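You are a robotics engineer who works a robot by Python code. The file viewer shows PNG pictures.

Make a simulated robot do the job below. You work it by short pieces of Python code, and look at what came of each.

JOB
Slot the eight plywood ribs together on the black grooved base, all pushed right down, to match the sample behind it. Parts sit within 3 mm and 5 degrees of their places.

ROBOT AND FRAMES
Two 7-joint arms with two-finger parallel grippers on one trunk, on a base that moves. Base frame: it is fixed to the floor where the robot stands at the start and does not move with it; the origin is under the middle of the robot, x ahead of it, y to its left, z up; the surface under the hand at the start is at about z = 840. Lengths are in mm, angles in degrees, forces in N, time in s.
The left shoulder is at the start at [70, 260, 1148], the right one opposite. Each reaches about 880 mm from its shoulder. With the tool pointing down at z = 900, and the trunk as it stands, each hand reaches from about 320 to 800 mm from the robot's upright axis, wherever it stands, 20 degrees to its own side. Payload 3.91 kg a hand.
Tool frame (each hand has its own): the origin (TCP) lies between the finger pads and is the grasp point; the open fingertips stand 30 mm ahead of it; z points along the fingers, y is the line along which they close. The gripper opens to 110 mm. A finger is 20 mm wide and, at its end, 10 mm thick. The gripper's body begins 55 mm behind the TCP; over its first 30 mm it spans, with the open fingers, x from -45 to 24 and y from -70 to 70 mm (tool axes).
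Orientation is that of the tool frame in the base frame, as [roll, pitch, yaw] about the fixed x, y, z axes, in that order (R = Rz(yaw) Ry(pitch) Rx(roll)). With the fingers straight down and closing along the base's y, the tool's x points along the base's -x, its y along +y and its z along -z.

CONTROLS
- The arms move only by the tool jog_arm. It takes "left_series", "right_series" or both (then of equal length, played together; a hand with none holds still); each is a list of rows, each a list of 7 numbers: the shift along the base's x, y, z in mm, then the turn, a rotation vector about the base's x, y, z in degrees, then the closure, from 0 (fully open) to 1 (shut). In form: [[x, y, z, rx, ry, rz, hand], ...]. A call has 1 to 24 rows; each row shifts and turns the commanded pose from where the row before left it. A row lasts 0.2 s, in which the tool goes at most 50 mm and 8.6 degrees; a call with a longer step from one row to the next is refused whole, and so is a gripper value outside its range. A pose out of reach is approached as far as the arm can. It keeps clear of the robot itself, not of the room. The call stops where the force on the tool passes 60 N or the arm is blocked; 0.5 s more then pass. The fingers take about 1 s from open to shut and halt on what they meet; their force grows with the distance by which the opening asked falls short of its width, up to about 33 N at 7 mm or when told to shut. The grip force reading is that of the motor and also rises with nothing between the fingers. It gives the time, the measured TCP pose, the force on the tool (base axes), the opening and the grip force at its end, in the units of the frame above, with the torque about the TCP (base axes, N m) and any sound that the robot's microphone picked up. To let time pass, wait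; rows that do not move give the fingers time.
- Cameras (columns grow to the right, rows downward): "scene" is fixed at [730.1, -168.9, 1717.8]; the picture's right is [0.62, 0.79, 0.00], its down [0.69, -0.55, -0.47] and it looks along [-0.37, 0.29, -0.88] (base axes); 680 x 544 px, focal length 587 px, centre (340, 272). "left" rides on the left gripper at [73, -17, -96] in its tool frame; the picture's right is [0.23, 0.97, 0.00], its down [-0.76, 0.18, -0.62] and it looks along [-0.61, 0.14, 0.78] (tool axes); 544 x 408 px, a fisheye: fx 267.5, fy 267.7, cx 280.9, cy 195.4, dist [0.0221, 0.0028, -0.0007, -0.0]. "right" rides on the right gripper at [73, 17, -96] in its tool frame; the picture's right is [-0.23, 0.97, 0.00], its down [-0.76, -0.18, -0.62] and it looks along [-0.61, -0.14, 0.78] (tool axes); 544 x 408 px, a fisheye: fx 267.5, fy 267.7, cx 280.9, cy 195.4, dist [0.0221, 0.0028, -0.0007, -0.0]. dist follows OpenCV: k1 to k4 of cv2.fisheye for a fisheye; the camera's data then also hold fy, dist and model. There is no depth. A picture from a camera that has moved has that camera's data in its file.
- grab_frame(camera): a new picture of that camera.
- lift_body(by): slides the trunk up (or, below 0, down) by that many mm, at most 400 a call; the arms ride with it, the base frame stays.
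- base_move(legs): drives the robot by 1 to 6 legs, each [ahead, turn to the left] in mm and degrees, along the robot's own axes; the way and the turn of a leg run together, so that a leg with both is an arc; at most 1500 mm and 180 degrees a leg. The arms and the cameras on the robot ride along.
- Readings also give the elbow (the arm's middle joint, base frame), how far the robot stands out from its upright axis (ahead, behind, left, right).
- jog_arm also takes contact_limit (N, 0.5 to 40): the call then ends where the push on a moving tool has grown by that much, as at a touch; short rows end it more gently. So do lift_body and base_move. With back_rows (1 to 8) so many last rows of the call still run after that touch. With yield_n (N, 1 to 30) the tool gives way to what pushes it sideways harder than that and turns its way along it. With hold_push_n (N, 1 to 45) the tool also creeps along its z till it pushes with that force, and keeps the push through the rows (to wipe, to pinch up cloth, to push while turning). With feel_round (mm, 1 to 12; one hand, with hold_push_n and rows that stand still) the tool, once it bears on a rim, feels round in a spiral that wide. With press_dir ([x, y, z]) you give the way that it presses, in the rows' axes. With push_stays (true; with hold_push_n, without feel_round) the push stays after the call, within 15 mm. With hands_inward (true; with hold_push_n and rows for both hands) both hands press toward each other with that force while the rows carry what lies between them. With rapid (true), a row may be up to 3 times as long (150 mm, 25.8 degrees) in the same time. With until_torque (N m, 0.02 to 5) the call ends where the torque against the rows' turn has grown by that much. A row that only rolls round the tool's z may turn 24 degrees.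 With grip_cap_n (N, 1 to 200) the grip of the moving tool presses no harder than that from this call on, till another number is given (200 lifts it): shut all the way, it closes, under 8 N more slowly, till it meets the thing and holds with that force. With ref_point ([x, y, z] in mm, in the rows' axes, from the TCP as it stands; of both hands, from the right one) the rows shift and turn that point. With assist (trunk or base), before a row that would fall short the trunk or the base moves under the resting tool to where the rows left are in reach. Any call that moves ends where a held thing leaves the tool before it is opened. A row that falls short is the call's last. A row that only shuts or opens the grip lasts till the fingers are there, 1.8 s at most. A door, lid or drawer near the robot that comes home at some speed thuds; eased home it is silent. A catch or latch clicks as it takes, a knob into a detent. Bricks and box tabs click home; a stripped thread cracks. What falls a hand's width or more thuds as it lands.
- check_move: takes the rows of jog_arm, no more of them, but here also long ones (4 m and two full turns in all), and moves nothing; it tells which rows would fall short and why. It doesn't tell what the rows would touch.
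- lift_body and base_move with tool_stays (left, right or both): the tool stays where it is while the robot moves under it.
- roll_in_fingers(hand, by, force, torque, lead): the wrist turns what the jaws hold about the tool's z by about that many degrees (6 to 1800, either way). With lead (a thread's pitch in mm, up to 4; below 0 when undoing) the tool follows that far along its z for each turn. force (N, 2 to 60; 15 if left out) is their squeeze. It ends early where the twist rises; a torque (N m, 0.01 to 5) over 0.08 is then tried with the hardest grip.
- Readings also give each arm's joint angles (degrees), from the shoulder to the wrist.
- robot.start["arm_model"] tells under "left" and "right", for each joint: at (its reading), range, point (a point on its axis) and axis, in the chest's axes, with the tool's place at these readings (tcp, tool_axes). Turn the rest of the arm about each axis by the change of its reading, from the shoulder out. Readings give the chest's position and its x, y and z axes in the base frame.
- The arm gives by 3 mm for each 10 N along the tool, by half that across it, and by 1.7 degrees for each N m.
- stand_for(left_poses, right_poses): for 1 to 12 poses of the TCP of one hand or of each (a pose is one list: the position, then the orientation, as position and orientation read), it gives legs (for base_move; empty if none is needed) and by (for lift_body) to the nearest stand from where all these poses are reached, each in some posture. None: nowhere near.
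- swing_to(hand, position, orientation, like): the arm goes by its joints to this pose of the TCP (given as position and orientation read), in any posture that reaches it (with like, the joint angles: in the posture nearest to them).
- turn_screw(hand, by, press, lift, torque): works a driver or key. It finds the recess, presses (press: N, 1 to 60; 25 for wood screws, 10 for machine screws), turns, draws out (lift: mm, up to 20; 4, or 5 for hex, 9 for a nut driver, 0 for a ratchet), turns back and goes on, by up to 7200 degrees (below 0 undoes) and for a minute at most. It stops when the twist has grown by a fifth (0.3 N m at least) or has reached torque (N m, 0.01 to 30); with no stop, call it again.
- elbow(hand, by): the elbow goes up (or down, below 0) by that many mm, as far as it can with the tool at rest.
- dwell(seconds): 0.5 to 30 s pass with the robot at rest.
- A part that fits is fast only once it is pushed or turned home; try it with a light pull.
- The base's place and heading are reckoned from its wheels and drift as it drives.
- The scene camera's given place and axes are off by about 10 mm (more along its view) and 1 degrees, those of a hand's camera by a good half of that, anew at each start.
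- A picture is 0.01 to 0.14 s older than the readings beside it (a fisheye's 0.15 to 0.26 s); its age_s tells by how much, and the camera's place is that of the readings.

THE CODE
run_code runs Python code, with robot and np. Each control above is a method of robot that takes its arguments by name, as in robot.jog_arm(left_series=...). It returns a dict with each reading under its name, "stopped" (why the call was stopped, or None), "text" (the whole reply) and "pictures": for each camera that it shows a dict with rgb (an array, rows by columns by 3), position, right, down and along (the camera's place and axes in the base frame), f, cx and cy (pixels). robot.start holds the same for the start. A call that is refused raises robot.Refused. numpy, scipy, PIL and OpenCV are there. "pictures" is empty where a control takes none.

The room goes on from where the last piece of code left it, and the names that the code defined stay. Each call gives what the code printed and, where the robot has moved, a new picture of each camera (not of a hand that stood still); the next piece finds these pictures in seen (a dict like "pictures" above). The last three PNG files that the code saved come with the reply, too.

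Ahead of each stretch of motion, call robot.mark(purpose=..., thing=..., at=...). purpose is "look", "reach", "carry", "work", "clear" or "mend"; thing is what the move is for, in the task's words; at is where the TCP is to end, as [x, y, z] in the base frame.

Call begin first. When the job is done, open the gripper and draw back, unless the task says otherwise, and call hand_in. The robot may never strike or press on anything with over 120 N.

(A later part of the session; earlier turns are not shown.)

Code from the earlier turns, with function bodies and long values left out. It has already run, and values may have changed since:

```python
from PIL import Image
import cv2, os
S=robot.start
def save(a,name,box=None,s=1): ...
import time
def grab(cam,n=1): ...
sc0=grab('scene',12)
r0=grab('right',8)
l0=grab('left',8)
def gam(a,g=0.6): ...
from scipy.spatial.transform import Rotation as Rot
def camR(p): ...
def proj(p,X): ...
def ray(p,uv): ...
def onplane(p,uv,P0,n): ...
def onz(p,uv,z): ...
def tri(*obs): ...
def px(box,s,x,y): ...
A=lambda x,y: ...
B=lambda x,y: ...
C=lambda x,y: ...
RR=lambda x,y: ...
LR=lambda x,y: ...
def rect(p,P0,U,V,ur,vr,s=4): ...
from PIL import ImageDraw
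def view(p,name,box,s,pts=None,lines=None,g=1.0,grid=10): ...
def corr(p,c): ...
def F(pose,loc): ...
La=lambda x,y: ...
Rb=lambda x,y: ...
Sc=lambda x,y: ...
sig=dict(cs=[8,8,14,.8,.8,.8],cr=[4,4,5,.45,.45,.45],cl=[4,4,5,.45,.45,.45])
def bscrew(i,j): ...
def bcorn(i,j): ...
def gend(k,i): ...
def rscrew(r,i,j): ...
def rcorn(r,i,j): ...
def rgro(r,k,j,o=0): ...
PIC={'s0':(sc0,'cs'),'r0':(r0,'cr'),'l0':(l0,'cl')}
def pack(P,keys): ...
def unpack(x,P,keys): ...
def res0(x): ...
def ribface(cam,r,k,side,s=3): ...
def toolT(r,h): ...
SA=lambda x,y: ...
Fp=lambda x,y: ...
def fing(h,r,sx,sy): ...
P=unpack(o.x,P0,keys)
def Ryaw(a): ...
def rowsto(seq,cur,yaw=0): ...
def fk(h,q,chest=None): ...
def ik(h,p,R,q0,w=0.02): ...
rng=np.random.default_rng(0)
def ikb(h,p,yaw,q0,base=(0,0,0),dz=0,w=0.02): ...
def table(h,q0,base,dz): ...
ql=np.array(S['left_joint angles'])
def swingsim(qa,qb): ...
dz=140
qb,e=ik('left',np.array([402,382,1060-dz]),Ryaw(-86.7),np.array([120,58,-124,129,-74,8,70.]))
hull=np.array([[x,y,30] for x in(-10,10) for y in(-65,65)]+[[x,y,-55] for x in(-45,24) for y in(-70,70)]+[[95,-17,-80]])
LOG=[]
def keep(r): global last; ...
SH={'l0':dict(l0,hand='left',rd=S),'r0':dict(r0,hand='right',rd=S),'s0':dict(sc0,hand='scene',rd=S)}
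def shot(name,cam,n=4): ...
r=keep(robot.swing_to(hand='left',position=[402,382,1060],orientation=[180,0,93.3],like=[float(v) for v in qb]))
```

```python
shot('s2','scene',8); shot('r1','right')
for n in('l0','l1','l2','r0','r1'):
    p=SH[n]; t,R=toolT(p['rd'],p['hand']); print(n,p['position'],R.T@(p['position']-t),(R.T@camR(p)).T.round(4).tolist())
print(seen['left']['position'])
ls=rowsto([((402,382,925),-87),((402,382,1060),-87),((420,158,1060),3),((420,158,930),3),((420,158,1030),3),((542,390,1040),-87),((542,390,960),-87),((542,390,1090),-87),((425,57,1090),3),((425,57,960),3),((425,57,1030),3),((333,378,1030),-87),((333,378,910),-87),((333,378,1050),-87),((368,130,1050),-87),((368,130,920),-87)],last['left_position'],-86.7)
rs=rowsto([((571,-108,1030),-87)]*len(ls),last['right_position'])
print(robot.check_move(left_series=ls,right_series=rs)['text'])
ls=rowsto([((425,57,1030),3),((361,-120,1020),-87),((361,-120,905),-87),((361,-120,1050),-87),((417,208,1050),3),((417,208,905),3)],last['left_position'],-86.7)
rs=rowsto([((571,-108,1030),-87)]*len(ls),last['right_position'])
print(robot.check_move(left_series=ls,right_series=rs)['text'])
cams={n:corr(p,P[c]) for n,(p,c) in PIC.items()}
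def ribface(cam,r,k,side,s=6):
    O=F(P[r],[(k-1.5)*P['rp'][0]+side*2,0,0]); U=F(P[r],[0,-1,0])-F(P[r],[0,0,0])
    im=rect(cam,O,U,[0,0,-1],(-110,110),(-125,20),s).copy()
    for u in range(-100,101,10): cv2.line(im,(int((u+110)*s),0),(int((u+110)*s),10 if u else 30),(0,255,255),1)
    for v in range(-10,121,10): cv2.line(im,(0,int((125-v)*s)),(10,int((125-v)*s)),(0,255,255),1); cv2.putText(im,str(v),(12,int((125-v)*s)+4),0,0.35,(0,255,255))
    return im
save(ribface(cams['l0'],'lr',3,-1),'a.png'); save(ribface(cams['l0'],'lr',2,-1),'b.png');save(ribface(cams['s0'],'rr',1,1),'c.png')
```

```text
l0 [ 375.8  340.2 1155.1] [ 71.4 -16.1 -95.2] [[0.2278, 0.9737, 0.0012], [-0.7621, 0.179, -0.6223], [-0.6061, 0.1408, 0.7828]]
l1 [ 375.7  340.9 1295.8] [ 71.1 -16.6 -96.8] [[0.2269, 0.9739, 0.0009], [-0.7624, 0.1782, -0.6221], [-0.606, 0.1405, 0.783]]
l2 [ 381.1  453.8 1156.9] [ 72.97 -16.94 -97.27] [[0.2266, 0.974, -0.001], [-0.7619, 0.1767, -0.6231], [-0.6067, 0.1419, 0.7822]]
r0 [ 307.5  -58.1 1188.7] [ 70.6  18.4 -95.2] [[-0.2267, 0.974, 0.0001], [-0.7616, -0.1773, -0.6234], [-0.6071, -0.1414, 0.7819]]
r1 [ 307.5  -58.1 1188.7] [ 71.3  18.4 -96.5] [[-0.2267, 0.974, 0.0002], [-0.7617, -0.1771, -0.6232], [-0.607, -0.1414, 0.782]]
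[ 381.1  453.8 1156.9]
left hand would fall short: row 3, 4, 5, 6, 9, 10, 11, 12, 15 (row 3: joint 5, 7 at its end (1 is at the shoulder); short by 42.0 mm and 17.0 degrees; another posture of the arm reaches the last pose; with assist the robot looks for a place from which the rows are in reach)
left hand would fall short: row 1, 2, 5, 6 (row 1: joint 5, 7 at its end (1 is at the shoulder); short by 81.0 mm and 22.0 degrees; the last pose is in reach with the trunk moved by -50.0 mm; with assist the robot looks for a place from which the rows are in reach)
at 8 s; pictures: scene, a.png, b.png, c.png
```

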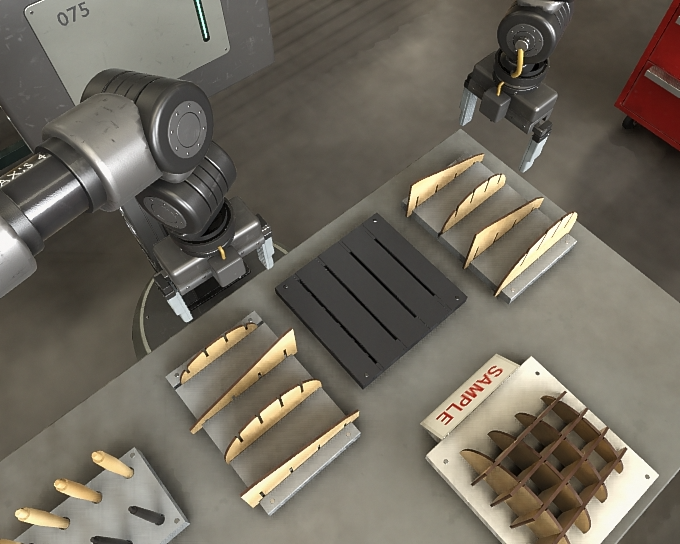

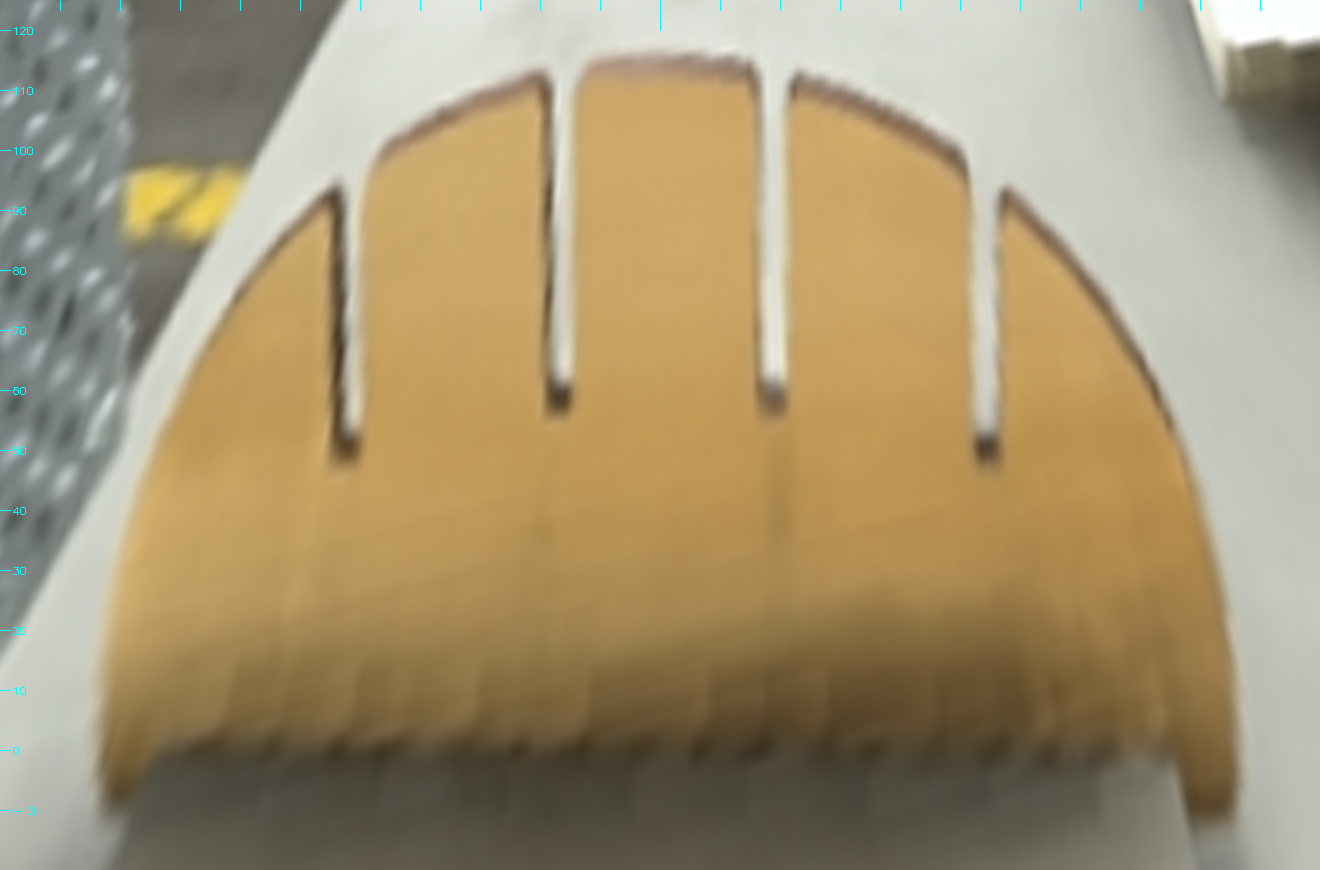

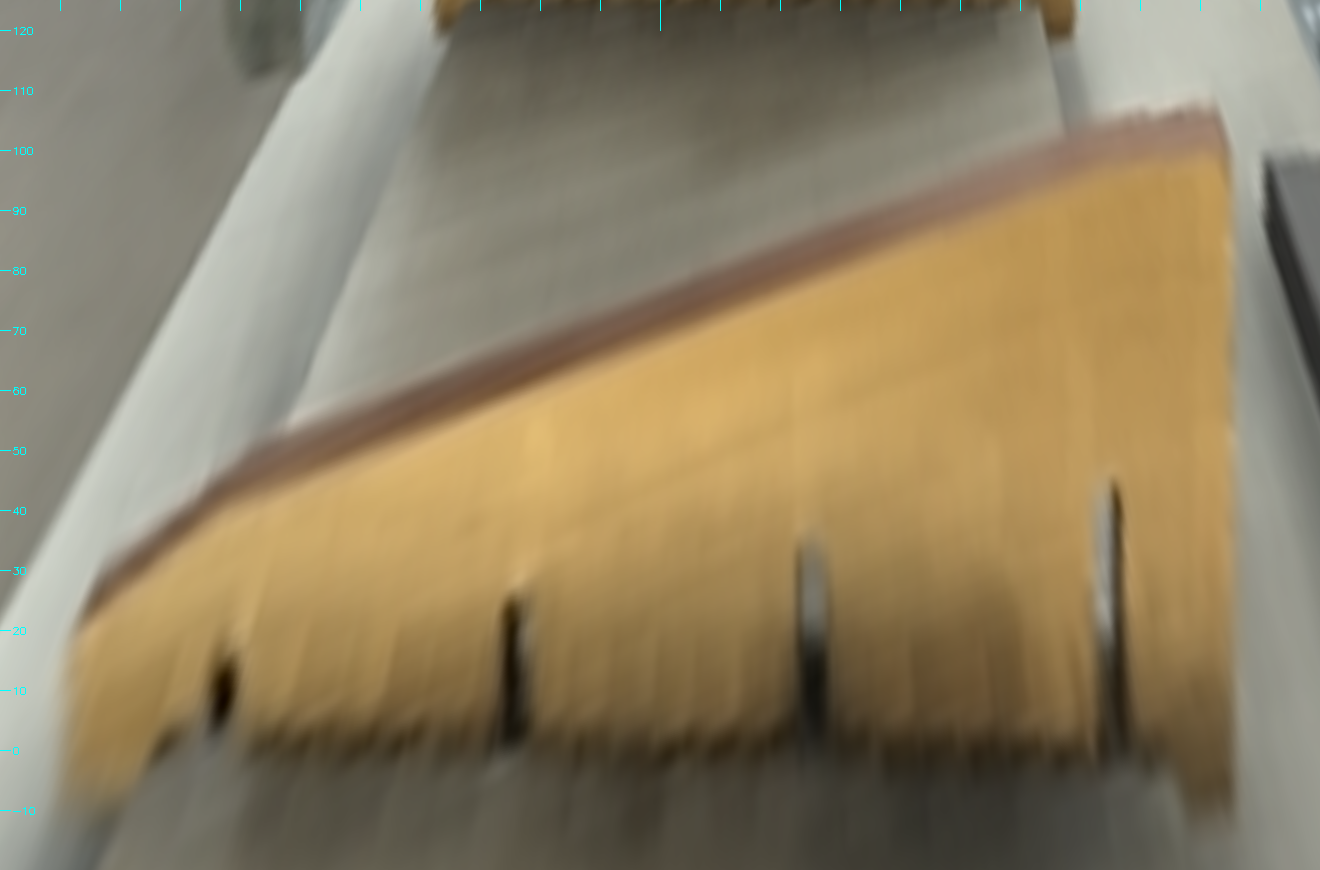

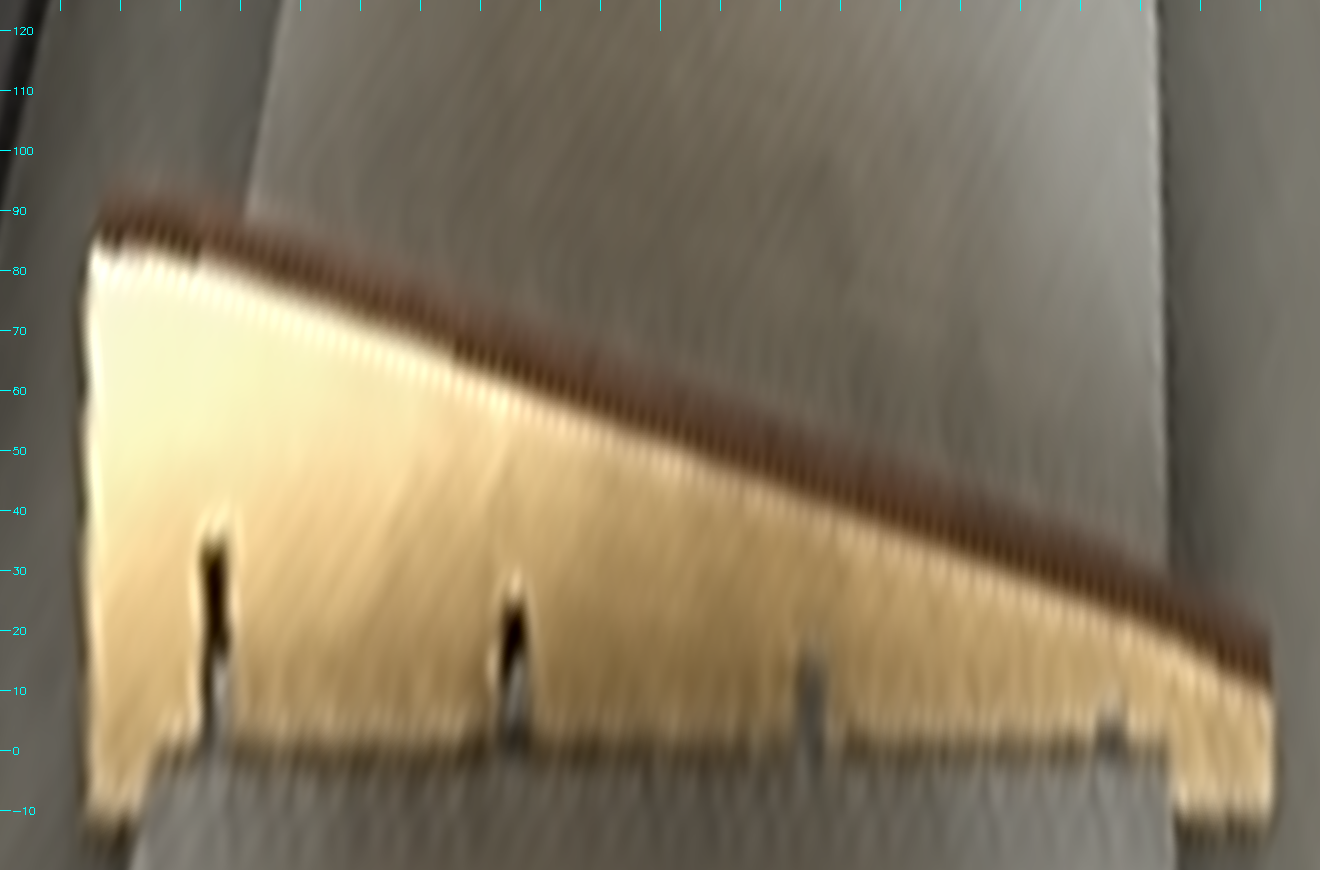

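```python
src=r'''
from scipy.ndimage import map_coordinates, gaussian_filter
def TT(R=None,t=None):
    M=np.eye(4)
    if R is not None: M[:3,:3]=R
    if t is not None: M[:3,3]=t
    return M
def rodr(v):
    v=np.radians(np.asarray(v,float)); a=np.linalg.norm(v)
    K=np.array([[0,-v[2],v[1]],[v[2],0,-v[0]],[-v[1],v[0],0]])
    if a<1e-9: return np.eye(3)+K
    return np.eye(3)+np.sin(a)/a*K+(1-np.cos(a))/a**2*K@K
def D6(d): return TT(rodr(d[3:6]),d[:3])
def to6(M): return np.r_[M[:3,3],np.degrees(Rot.from_matrix(M[:3,:3]).as_rotvec())]
def Tz(a,t=(0,0,0)): return TT(rodr([0,0,a]),t)
def ap(M,X): return np.asarray(X)@M[:3,:3].T+M[:3,3]
inv=np.linalg.inv
def orth(M):
    u,s,vt=np.linalg.svd(np.array(M).T); return u@vt
NOM={'left':TT(orth([[0.227,0.974,0],[-0.762,0.1777,-0.6227],[-0.6065,0.1413,0.7824]]),[73,-17,-96]),
     'right':TT(orth([[-0.227,0.974,0],[-0.762,-0.1777,-0.6227],[-0.6065,-0.1413,0.7824]]),[73,17,-96])}
CK={'left':'cl','right':'cr','scene':'cs'}
KIND={'L3':0,'R2':1,'L1':2,'R0':3,'L0':'lo','R1':'lo','L2':'hi','R3':'hi'}
def archv(G,k,u):
    a=G['aa'][k]; n,m=G['an']; return G['aH'][k]*np.maximum(1-np.abs(np.asarray(u,float)/a)**n,0)**(1/m)
def outline(G,kind):
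    hw=G['ws'][0]/2; ch=1.3; cv=3.0; sp=G['sp'][0]; d=G['dep'][0]
    if kind in(0,1,2,3):
        k=kind; a=G['aa'][k]; V=[]
        f=lambda u:(u,float(archv(G,k,u)))
        V+=[f(u) for u in np.linspace(0,.5*sp-hw-ch,3)[1:]]
        for c,nx in((.5*sp,1.5*sp-hw-ch),(1.5*sp,None)):
            b=float(archv(G,k,c))/2+G['sb'][0]
            V+=[(c-hw,f(c-hw-ch)[1]-cv),(c-hw,b),(c+hw,b),(c+hw,f(c+hw+ch)[1]-cv)]
            if nx: V+=[f(u) for u in np.linspace(c+hw+ch,nx,5)]
            else: V+=[f(a-(a-c-hw-ch)*s**2) for s in np.linspace(1,0,10)]
        V.append((a,-d)); V=np.array(V)
        return np.vstack([[0,G['aH'][k]],V,V[::-1]*[-1,1]])
    c=(.5 if kind=='hi' else 1.5)*sp; e=G['xe_'+kind]; gp=G['gp'][0]
    hs=[float(archv(G,k,c)) for k in range(4)]; us=[(k-1.5)*gp for k in range(4)]; b0=G['xb'][0]
    V=[(e[0],b0),(e[0],e[1])]+[(u,h+G['xt'][0]) for u,h in zip(us,hs)]+[(e[2],e[3]),(e[2],b0)]
    for k in(3,2,1,0):
        u=us[k]; b=hs[k]/2+G['sb'][1]
        V+=[(u+hw+ch,b0),(u+hw,b0+cv),(u+hw,b),(u-hw,b),(u-hw,b0+cv),(u-hw-ch,b0)]
    return np.array(V)
def plateT(G,n): return Tz(G[n][3],G[n][:3])
def camT(G,n):
    p=SH[n]
    if 'T' not in p: p['T']=TT(camR(p),p['position'])
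    return p['T']@D6(G.get('d_'+n,np.zeros(6)))@D6(G[CK[p['hand']]])
def toolM(G,n):
    p=SH[n]; return camT(G,n)@inv(D6(G[CK[p['hand']]]))@inv(NOM[p['hand']])
def cam(G,n):
    q=dict(SH[n]); M=camT(G,n); q['position']=M[:3,3]; q['right'],q['down'],q['along']=M[:3,:3].T
    i=G.get('i_'+q['hand'])
    if i is not None:
        q['f']=q['f']+i[0]; q['cx']=q['cx']+i[1]; q['cy']=q['cy']+i[2]
        if 'fy' in q: q['fy']=q['fy']+i[0]; q['dist']=np.array(q['dist'])+[i[3]/100,0,0,0]
    return q
def parentT(G,par,n=None):
    if par[0]=='rack':
        _,r,k,yaw,x=par
        return plateT(G,r)@Tz(yaw,[(k-1.5)*G['rp'][0],0,-G['dep'][1]+(-G['xb'][0] if x else G['dep'][0])])
    if par[0]=='groove': return plateT(G,'base')@Tz(par[2],[0,(par[1]-1.5)*G['gp'][0],0])
    if par[0]=='cross': return plateT(G,'base')@Tz(90,[(par[1]-1.5)*G['sp'][0],0,0])
    if par[0]=='hand': return toolM(G,n)@par[2]
    if par[0]=='world': return par[1]
def ribT(G,st,n=None): return parentT(G,st[0],n)@D6(G[st[1]])
def platesegs(G,n):
    Sg=[]
    if n=='base':
        hx,hy=G['bh']; c=[(-hx,-hy),(hx,-hy),(hx,hy),(-hx,hy)]
        Sg+=[(c[i],c[(i+1)%4]) for i in range(4)]
        for k in range(4):
            y=(k-1.5)*G['gp'][0]; l=G['gl'][k]/2; w=G['gw'][0]/2; c=[(-l,y-w),(l,y-w),(l,y+w),(-l,y+w)]
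            Sg+=[(c[i],c[(i+1)%4]) for i in range(4)]
    else:
        hx,hy=G['rh']; w=G['gw'][1]/2; xs=[-hx]+[v for k in range(4) for v in((k-1.5)*G['rp'][0]-w,(k-1.5)*G['rp'][0]+w)]+[hx]
        for i in range(5):
            c=[(xs[2*i],-hy),(xs[2*i+1],-hy),(xs[2*i+1],hy),(xs[2*i],hy)]
            Sg+=[(c[i],c[(i+1)%4]) for i in range(4)]
    Sg=np.array(Sg,float); return np.concatenate([Sg,np.zeros(Sg.shape[:2]+(1,))],-1)
def ribsegs(G,kind):
    V=outline(G,kind); W=np.roll(V,-1,0); t=G['t'][0]/2; o=[]
    for s in(-t,t): o.append(np.stack([np.c_[V[:,0],np.full(len(V),s),V[:,1]],np.c_[W[:,0],np.full(len(V),s),W[:,1]]],1))
    return np.concatenate(o)
def segs(G,o): return platesegs(G,o) if o in('base','rr','lr') else ribsegs(G,KIND[o])
def objT(G,o,n): return plateT(G,o) if o in('base','rr','lr') else ribT(G,SH[n]['st'][o],n)
def inpoly(V,Q):
    x,y=Q[:,0:1],Q[:,1:2]; a=V; b=np.roll(V,-1,0)
    c=((a[:,1]>y)!=(b[:,1]>y))&(x<(b[:,0]-a[:,0])*(y-a[:,1])/(b[:,1]-a[:,1]+1e-12)+a[:,0])
    return c.sum(1)%2==1
BODY={'left':[(0,240),(30,205),(70,218),(150,245),(250,265),(350,276),(440,274),(480,276),(544,330),(544,408),(0,408)],
      'right':[(0,330),(90,262),(140,258),(240,253),(340,238),(440,214),(475,205),(544,290),(544,408),(0,408)]}
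def handmask(G,n):
    p=SH[n]; m=np.zeros(p['rgb'].shape[:2],np.uint8); c=cam(G,n)
    if p['hand']!='scene':
        cv2.fillPoly(m,[np.array(BODY[p['hand']],np.int32)],1)
        M=toolM(G,n); w=max(p['rd'][p['hand']+'_grip_width']/2,2)
        for s in(-1,1):
            for z0,z1,th in((0,30,10),(-60,4,19)):
                X=np.array([[x,s*y,z] for x in(-11,11) for y in(w,w+th) for z in np.linspace(z0,z1,4)])
                cv2.fillConvexPoly(m,cv2.convexHull(proj(c,ap(M,X)).round().astype(np.int32)),1)
        yy,xx=np.mgrid[:408,:544]; m[np.hypot(xx-281,yy-195)>296]=1
        m=cv2.dilate(m,np.ones((7,7),np.uint8))
    for poly in p.get('mask',[]): cv2.fillPoly(m,[np.array(poly,np.int32)],1)
    m[:3]=1;m[-3:]=1;m[:,:3]=1;m[:,-3:]=1
    return m
def samples(G,n,objs=None,step=2.0):
    p=SH[n]; c=cam(G,n); C0=c['position']; m=handmask(G,n); out={}
    occ=[(inv(objT(G,o,n)),outline(G,KIND[o])) for o in p['st']]
    for o in objs or ['base','rr','lr']+list(p['st']):
        Sg=segs(G,o); M=objT(G,o,n); W=ap(M,Sg)
        L=np.linalg.norm(np.diff(proj(c,W[:,:1]+np.linspace(0,1,5)[None,:,None]*(W[:,1:]-W[:,:1])),axis=1),axis=-1).sum(1)
        si=[];fr=[]
        for i,l in enumerate(L):
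            k=int(min(l,900)/step+0.3)
            if k>0: si+=[i]*k; fr+=list((np.arange(k)+.5)/k)
        if not si: continue
        si=np.array(si); fr=np.array(fr); X=W[si,0]+fr[:,None]*(W[si,1]-W[si,0]); uv=proj(c,X)
        ok=(uv[:,0]>0)&(uv[:,1]>0)&(uv[:,0]<m.shape[1]-1)&(uv[:,1]<m.shape[0]-1)
        ok[ok]=m[uv[ok,1].round().astype(int),uv[ok,0].round().astype(int)]==0
        si,fr,X,uv=si[ok],fr[ok],X[ok],uv[ok]
        if len(X)==0: continue
        ok=np.ones(len(X),bool); t=G['t'][0]/2
        for Mi,V in occ:
            a=ap(Mi,X); b=ap(Mi,C0); dd=b-a; ln=np.linalg.norm(dd,axis=1)
            for w in(-t,-t/2,0,t/2,t):
                s=(w-a[:,1])/(dd[:,1]+1e-12); q=a+s[:,None]*dd
                ok&=~((s*ln>0.05)&(s<1)&inpoly(V,q[:,[0,2]]))
            if o in('base','rr','lr'): ok&=~((np.abs(a[:,1])<t+2)&inpoly(V,a[:,[0,2]]))
        for pl in('base','rr','lr'):
            Mi=inv(plateT(G,pl)); a=ap(Mi,X); b=ap(Mi,C0); s=-a[:,2]/(b[2]-a[:,2]); q=a+s[:,None]*(b-a); h=G['bh'] if pl=='base' else G['rh']
            ins=lambda q:(np.abs(q[:,0])<h[0])&(np.abs(q[:,1])<h[1])
            ok&=~((a[:,2]<-0.05)&(ins(q)|ins(a)))
        si,fr,X,uv=si[ok],fr[ok],X[ok],uv[ok]
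        if len(X)==0: continue
        d=W[si,1]-W[si,0]; d/=np.linalg.norm(d,axis=1,keepdims=True); tg=proj(c,X+0.1*d)-uv; tg/=np.linalg.norm(tg,axis=1,keepdims=True)+1e-12
        out[o]=dict(si=si,fr=fr,uv=uv,nr=np.c_[-tg[:,1],tg[:,0]],tg=tg)
    return out
def match(G,n,rad=2.0,objs=None,thr=5,step=2.0,sep=1.8):
    p=SH[n]; I=p['flt']; sm=samples(G,n,None,step); out={}
    if not sm: return out
    from scipy.spatial import cKDTree
    UV=np.vstack([s['uv'] for s in sm.values()]); NR=np.vstack([s['nr'] for s in sm.values()]); tree=cKDTree(UV)
    for o,s in sm.items():
        if objs and o not in objs: continue
        ds=np.arange(-rad-1,rad+1.01,0.25)
        Q=s['uv'][:,None,None]+ds[None,:,None,None]*s['nr'][:,None,None]+np.array([-1.,0,1])[None,None,:,None]*s['tg'][:,None,None]
        pr=np.stack([map_coordinates(I[...,ch],[Q[...,1],Q[...,0]],order=1,mode='nearest').mean(2) for ch in range(3)],-1)
        g=np.linalg.norm(pr[:,4:]-pr[:,:-4],axis=-1)/1.73; dd=ds[2:-2]
        g=gaussian_filter(g,(0,1.2),mode='nearest')
        lo=np.full(len(g),-rad); hi=np.full(len(g),rad); good=np.ones(len(g),bool)
        for i,nb in enumerate(tree.query_ball_point(s['uv'],2*rad+1.5)):
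            e=UV[nb]-s['uv'][i]; a=e@s['nr'][i]; k=(np.abs(e@s['tg'][i])<step*.6)&(np.abs(a)>0.35)
            a=a[k]
            if len(a):
                if np.abs(a).min()<sep: good[i]=False
                if (a>0).any(): hi[i]=min(rad,a[a>0].min()/2)
                if (a<0).any(): lo[i]=max(-rad,a[a<0].max()/2)
        pk=np.zeros_like(g); pk[:,1:-1]=np.where((g[:,1:-1]>=g[:,2:])&(g[:,1:-1]>g[:,:-2]),g[:,1:-1],0)
        pk[(dd[None]<lo[:,None])|(dd[None]>hi[:,None])]=0
        j=pk.argmax(1); ii=np.arange(len(g)); gm=pk[ii,j]; good&=gm>thr; j=np.clip(j,1,len(dd)-2)
        a,b,c_=g[ii,j-1],g[ii,j],g[ii,j+1]; off=dd[j]+0.25*np.clip(0.5*(a-c_)/(a-2*b+c_-1e-9),-1,1)
        if good.sum(): out[o]=dict(si=s['si'][good],fr=s['fr'][good],nr=s['nr'][good],m=(s['uv']+off[:,None]*s['nr'])[good],w=np.minimum(gm[good]/15,1),off=off[good])
    return out
SHAPE=('aa','aH','an','ws','sp','dep','sb','xe_hi','xe_lo','xb','xt','gp','t','bh','gl','gw','rh','rp')
def eres(G,n,mt,cache):
    c=cam(G,n); X=[]
    for o,s in mt.items():
        if o not in cache: cache[o]=segs(G,o)
        Sg=cache[o]; a=Sg[s['si'],0]; X.append(ap(objT(G,o,n),a+s['fr'][:,None]*(Sg[s['si'],1]-a)))
    if not X: return np.zeros(0)
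    cat=lambda k:np.concatenate([s[k] for s in mt.values()])
    return ((proj(c,np.vstack(X))-cat('m'))*cat('nr')).sum(1)
def fit(G,names,keys,rads=(3,2,1.5),objs=None,extra=None,esig=1.0,verbose=True,its=2,thr=5):
    G=dict(G)
    for rad in rads:
        MT={n:match(G,n,rad,objs,thr) for n in names}
        W0={n:(np.concatenate([s['w'] for s in MT[n].values()]) if MT[n] else np.zeros(0))*SH[n].get('wt',1) for n in names}
        def pri(G):
            r=[(G[k]-PRI[k][0])/np.asarray(PRI[k][1],float) for k in keys if k in PRI]
            if extra: r.append(extra(G))
            return np.concatenate(r) if r else np.zeros(0)
        for it in range(its):
            cache={}; e0={n:eres(G,n,MT[n],cache) for n in names}; sc=max(0.35,rad/4)
            w={n:W0[n]/np.sqrt(1+(e0[n]/sc)**2)/esig for n in names}
            p0=pri(G); r0=np.concatenate([e0[n]*w[n] for n in names]+[p0]); J=[]
            for k in keys:
                for i in range(len(G[k])):
                    H=dict(G); H[k]=G[k].copy(); H[k][i]+=1e-3; cc={} if k in SHAPE else cache
                    J.append(np.concatenate([(np.zeros(len(e0[n])) if (k[:2]=='d_' and k!='d_'+n) else (eres(H,n,MT[n],cc)-e0[n])*w[n]) for n in names]+[pri(H)-p0])/1e-3)
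            J=np.array(J).T; Hs=J.T@J+1e-4*np.eye(J.shape[1]); G=unpack(pack(G,keys)-np.linalg.solve(Hs,J.T@r0),G,keys)
    sd=unpack(np.sqrt(np.diag(inv(Hs))),G,keys)
    if verbose:
        cache={}
        for n in names:
            e=eres(G,n,MT[n],cache); print(n,len(e),'med|e| %.2f'%np.median(np.abs(e)),{o:len(s['w']) for o,s in MT[n].items()})
        for k in keys: print(' ',k,G[k],'+-',sd[k])
    return G
def overlay(G,n,name,box=None,s=2.5,g=0.8):
    p=SH[n]; box=box or (0,0,p['rgb'].shape[1],300 if p['hand']!='scene' else 544)
    im=Image.fromarray(gam(p['rgb'],g)).crop(box); im=im.resize((int(im.width*s),int(im.height*s)),Image.BICUBIC); d=ImageDraw.Draw(im)
    for o,q in samples(G,n,None,3.0 if s<4 else 2.0).items():
        for u,v in q['uv']:
            x,y=(u-box[0]+.5)*s-.5,(v-box[1]+.5)*s-.5; d.rectangle([x,y,x+1,y+1],fill=(0,255,0) if o in('base','rr','lr') else (0,90,255))
    im.save(name)
'''
exec(src)
ar=lambda *a:np.array(a,float)
G=dict(P); G.update(aa=ar(94.5,87,79.3,71.5),aH=ar(112,93,73.5,54),an=ar(2.15,2.15),ws=ar(4.6),sp=ar(35.8),dep=ar(11,11),sb=ar(0,0.5),xe_hi=ar(-95,110,99,31),xe_lo=ar(-95,94,102,21),xb=ar(0),xt=ar(-2),t=ar(4),gw=ar(5,5))
PRI={k:(np.zeros(6),np.array(v)*2) for k,v in sig.items()}
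for k,s in dict(aa=2,aH=3,an=.3,ws=.5,sp=1,dep=2,sb=2,xe_hi=4,xe_lo=4,xb=0.01,xt=2,t=.5,gw=1).items(): PRI[k]=(G[k].copy(),s)
ST={}
for o in KIND:
    x=KIND[o] in('lo','hi'); ST[o]=(('rack','lr' if o[0]=='L' else 'rr',int(o[1]),-90 if o=='R1' else 90,x),'k_'+o)
    G['k_'+o]=np.zeros(6); PRI['k_'+o]=(np.zeros(6),[3,.3,.2,1.5,.1,.2])
def reg(n,st=None,s=(1,1,1,.1,.1,.1)):
    SH[n]['st']={o:v for o,v in (st or ST).items() if not(v[0][0]=='hand' and v[0][1]!=SH[n]['hand'])}
    if SH[n]['hand']!='scene': G['d_'+n]=np.zeros(6); PRI['d_'+n]=(np.zeros(6),s)
for n in SH: reg(n)
t=time.time(); overlay(G,'l2','a.png'); print(time.time()-t); overlay(G,'l0','b.png'); overlay(G,'s2','c.png',(150,140,600,530),3)
```

```text
0.33879661560058594
at 8 s; pictures: a.png, b.png, c.png
```

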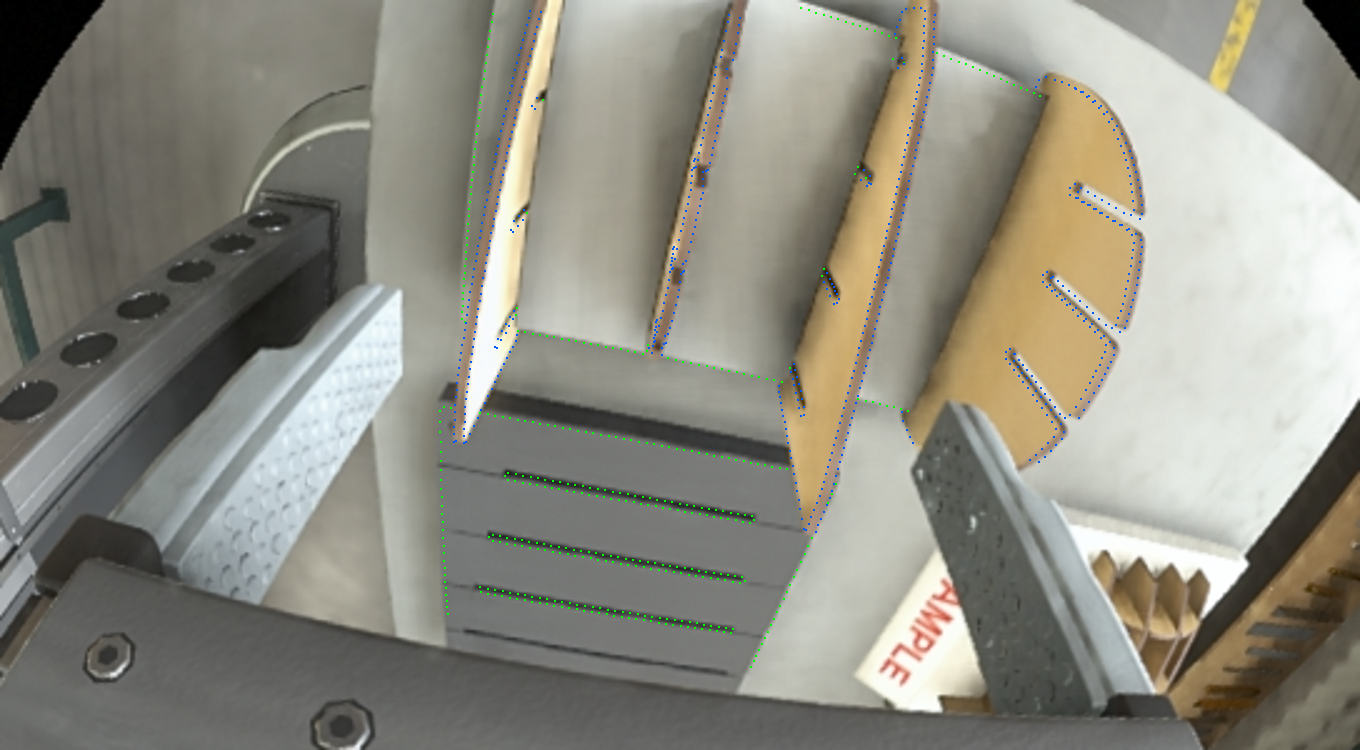

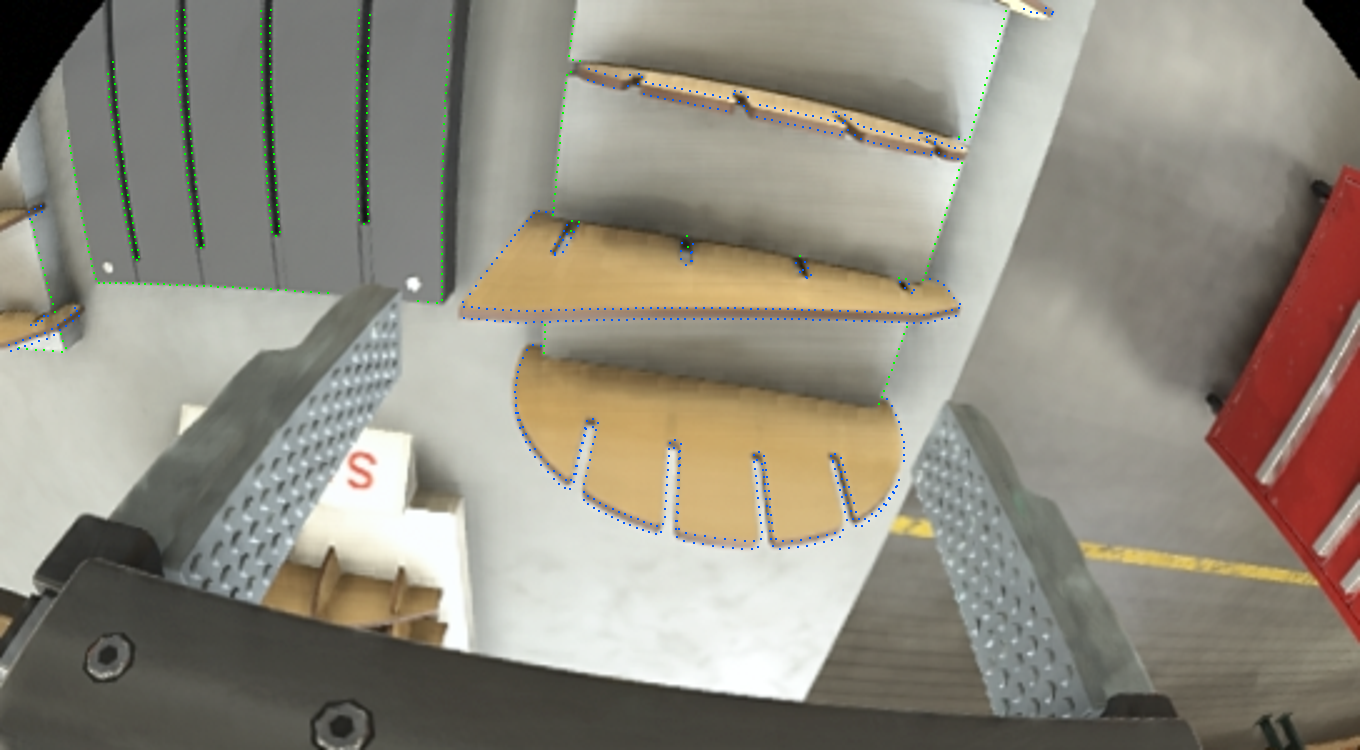

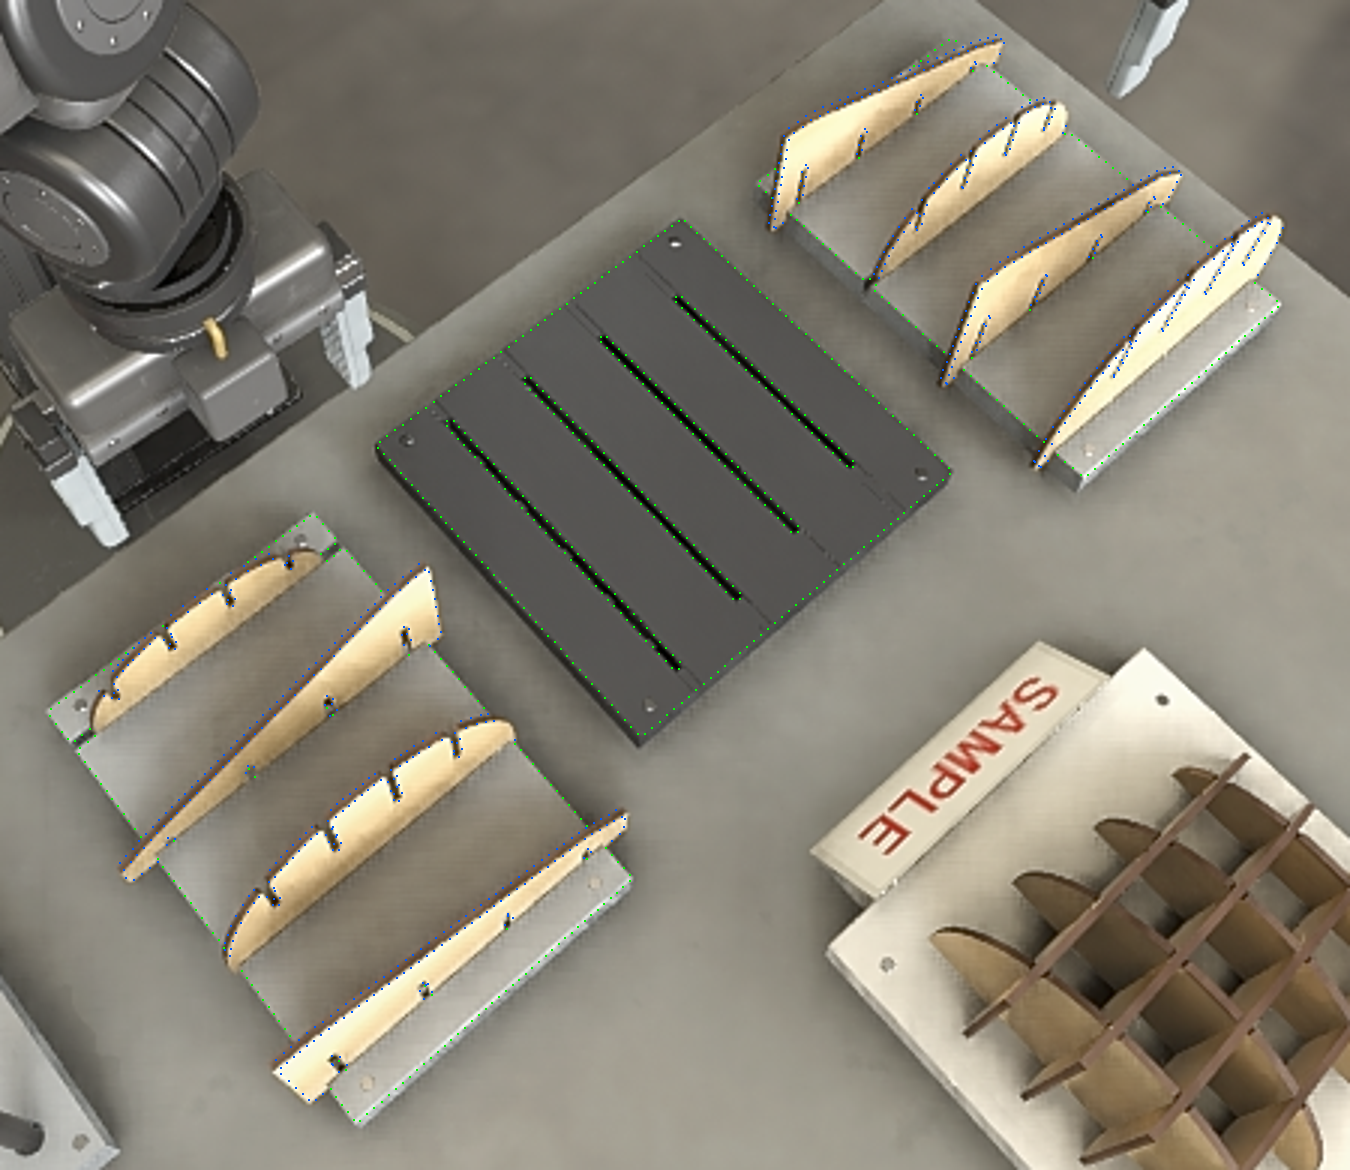

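```python
FO=[('l0',(10,-55,30),Fp(421,78)),('l0',(-10,-55,30),Fp(421,190)),('l0',(10,55,30),Fp(1078,212)),('l0',(-10,55,30),Fp(1033,297)),
('r0',(10,-55,30),Fp(503,232)),('r0',(-10,-55,30),Fp(542,303)),('r0',(10,55,30),Fp(1074,115)),('r0',(-10,55,30),Fp(1078,212))]
G['fw']=ar(1.05); PRI['fw']=(ar(1),0.1)
def fextra(G):
    r=[(proj(cam(G,n),ap(toolM(G,n),np.array(X)*[G['fw'][0],1,1]))-uv)/0.4 for n,X,uv in FO]
    r.append([(G['rr'][2]-G['lr'][2])/0.1])
    return np.concatenate(r)
t=time.time()
names=['s2','l0','l1','l2','r0']
kp=['cs','cl','cr','base','rr','lr']+['d_'+n for n in names[1:]]
G=fit(G,names,kp,rads=(3,2),extra=fextra,verbose=False)
ks=[k for k in SHAPE if k!='xb']+['k_'+o for o in KIND]+['fw']
G=fit(G,names,kp+ks,rads=(2.5,2,1.5),extra=fextra)
print(time.time()-t)
overlay(G,'l2','a.png',(160,0,470,280),4.2); overlay(G,'r0','b.png',(160,0,520,270),3.7)
```

```text
s2 1754 med|e| 0.11 {'base': 586, 'rr': 223, 'lr': 149, 'L3': 110, 'R2': 104, 'L1': 78, 'R0': 64, 'L0': 30, 'R1': 163, 'L2': 101, 'R3': 146}
l0 1284 med|e| 0.13 {'base': 496, 'rr': 30, 'lr': 115, 'L3': 208, 'R2': 8, 'L1': 141, 'L0': 9, 'L2': 249, 'R3': 28}
l1 1056 med|e| 0.10 {'base': 401, 'rr': 57, 'lr': 87, 'L3': 134, 'R2': 50, 'L1': 87, 'L0': 3, 'R1': 23, 'L2': 150, 'R3': 64}
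l2 1339 med|e| 0.12 {'base': 367, 'lr': 156, 'L3': 242, 'L1': 98, 'L0': 200, 'L2': 276}
r0 1421 med|e| 0.13 {'base': 645, 'rr': 168, 'lr': 54, 'L3': 23, 'R2': 105, 'L1': 14, 'R0': 87, 'L0': 7, 'R1': 142, 'L2': 34, 'R3': 142}
  cs [ 4.6  -3.38 -4.45 -0.07 -0.36 -0.44] +- [1.91 2.1  2.02 0.12 0.11 0.09]
  cl [ 4.76 -1.33 16.59 -0.73  0.36  0.06] +- [0.26 0.22 0.26 0.09 0.09 0.08]
  cr [ 0.53 -0.69 -3.99  0.04 -0.42 -0.37] +- [0.39 0.41 0.33 0.15 0.13 0.09]
  base [424.34 134.37 856.47   3.06] +- [0.67 0.64 1.04 0.11]
  rr [ 467.86 -113.27  857.26    3.12] +- [0.89 1.11 1.06 0.11]
  lr [440.68 385.32 857.26   3.04] +- [0.67 0.63 1.05 0.11]
  d_l0 [-0.15  0.53 -1.12 -0.01 -0.01 -0.05] +- [0.59 0.58 0.57 0.08 0.07 0.06]
  d_l1 [-0.44 -0.56 -0.04  0.01 -0.02 -0.11] +- [0.64 0.65 0.63 0.08 0.07 0.06]
  d_l2 [ 1.33 -0.82  1.2   0.04  0.06 -0.07] +- [0.63 0.68 0.56 0.08 0.07 0.07]
  d_r0 [ 0.27 -0.29 -0.92  0.04 -0.    0.15] +- [0.94 0.71 0.7  0.1  0.1  0.08]
  aa [95.87 87.89 80.08 72.03] +- [0.36 0.49 0.73 0.81]
  aH [112.28  92.46  72.49  52.63] +- [1.06 1.06 1.06 1.08]
  an [1.98 2.08] +- [0.05 0.06]
  ws [4.6] +- [0.14]
  sp [36.01] +- [0.13]
  dep [11.77 13.55] +- [1.02 0.62]
  sb [ 0.9  -0.77] +- [0.76 1.33]
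  xe_hi [-95.92 111.19 102.09  26.49] +- [0.38 1.05 0.71 1.14]
  xe_lo [-96.3   94.04 101.58  18.93] +- [0.52 1.46 1.35 1.63]
  xt [-2.36] +- [1.01]
  gp [49.92] +- [0.13]
  t [3.78] +- [0.06]
  bh [109.9  114.57] +- [0.31 0.3 ]
  gl [191.98 176.02 159.62 144.34] +- [2.76 2.42 1.78 2.52]
  gw [4.6  5.54] +- [0.09 0.42]
  rh [129.79  85.05] +- [0.36 0.24]
  rp [69.79] +- [0.21]
  k_L3 [ 0.08  0.03 -0.03 -0.09 -0.01 -0.02] +- [0.19 0.24 0.19 0.18 0.08 0.1 ]
  k_R2 [-0.01  0.1   0.   -0.17  0.01 -0.01] +- [0.26 0.25 0.19 0.24 0.1  0.13]
  k_L1 [-0.07  0.07  0.01 -0.27  0.01  0.03] +- [0.32 0.22 0.19 0.22 0.1  0.09]
  k_R0 [-0.04  0.1   0.03 -0.33  0.01 -0.02] +- [0.39 0.27 0.19 0.42 0.1  0.15]
  k_L0 [-0.55  0.07  0.02 -0.28 -0.    0.05] +- [0.69 0.23 0.2  0.22 0.1  0.11]
  k_R1 [ 0.29 -0.13 -0.02  0.18  0.   -0.06] +- [0.39 0.23 0.19 0.25 0.1  0.11]
  k_L2 [-0.11  0.23 -0.01 -0.01  0.01  0.01] +- [0.26 0.19 0.18 0.16 0.09 0.09]
  k_R3 [-0.01  0.01 -0.04 -0.24  0.01  0.04] +- [0.36 0.24 0.18 0.23 0.09 0.11]
  fw [1.] +- [0.01]
6.191924095153809
at 8 s; pictures: a.png, b.png
```

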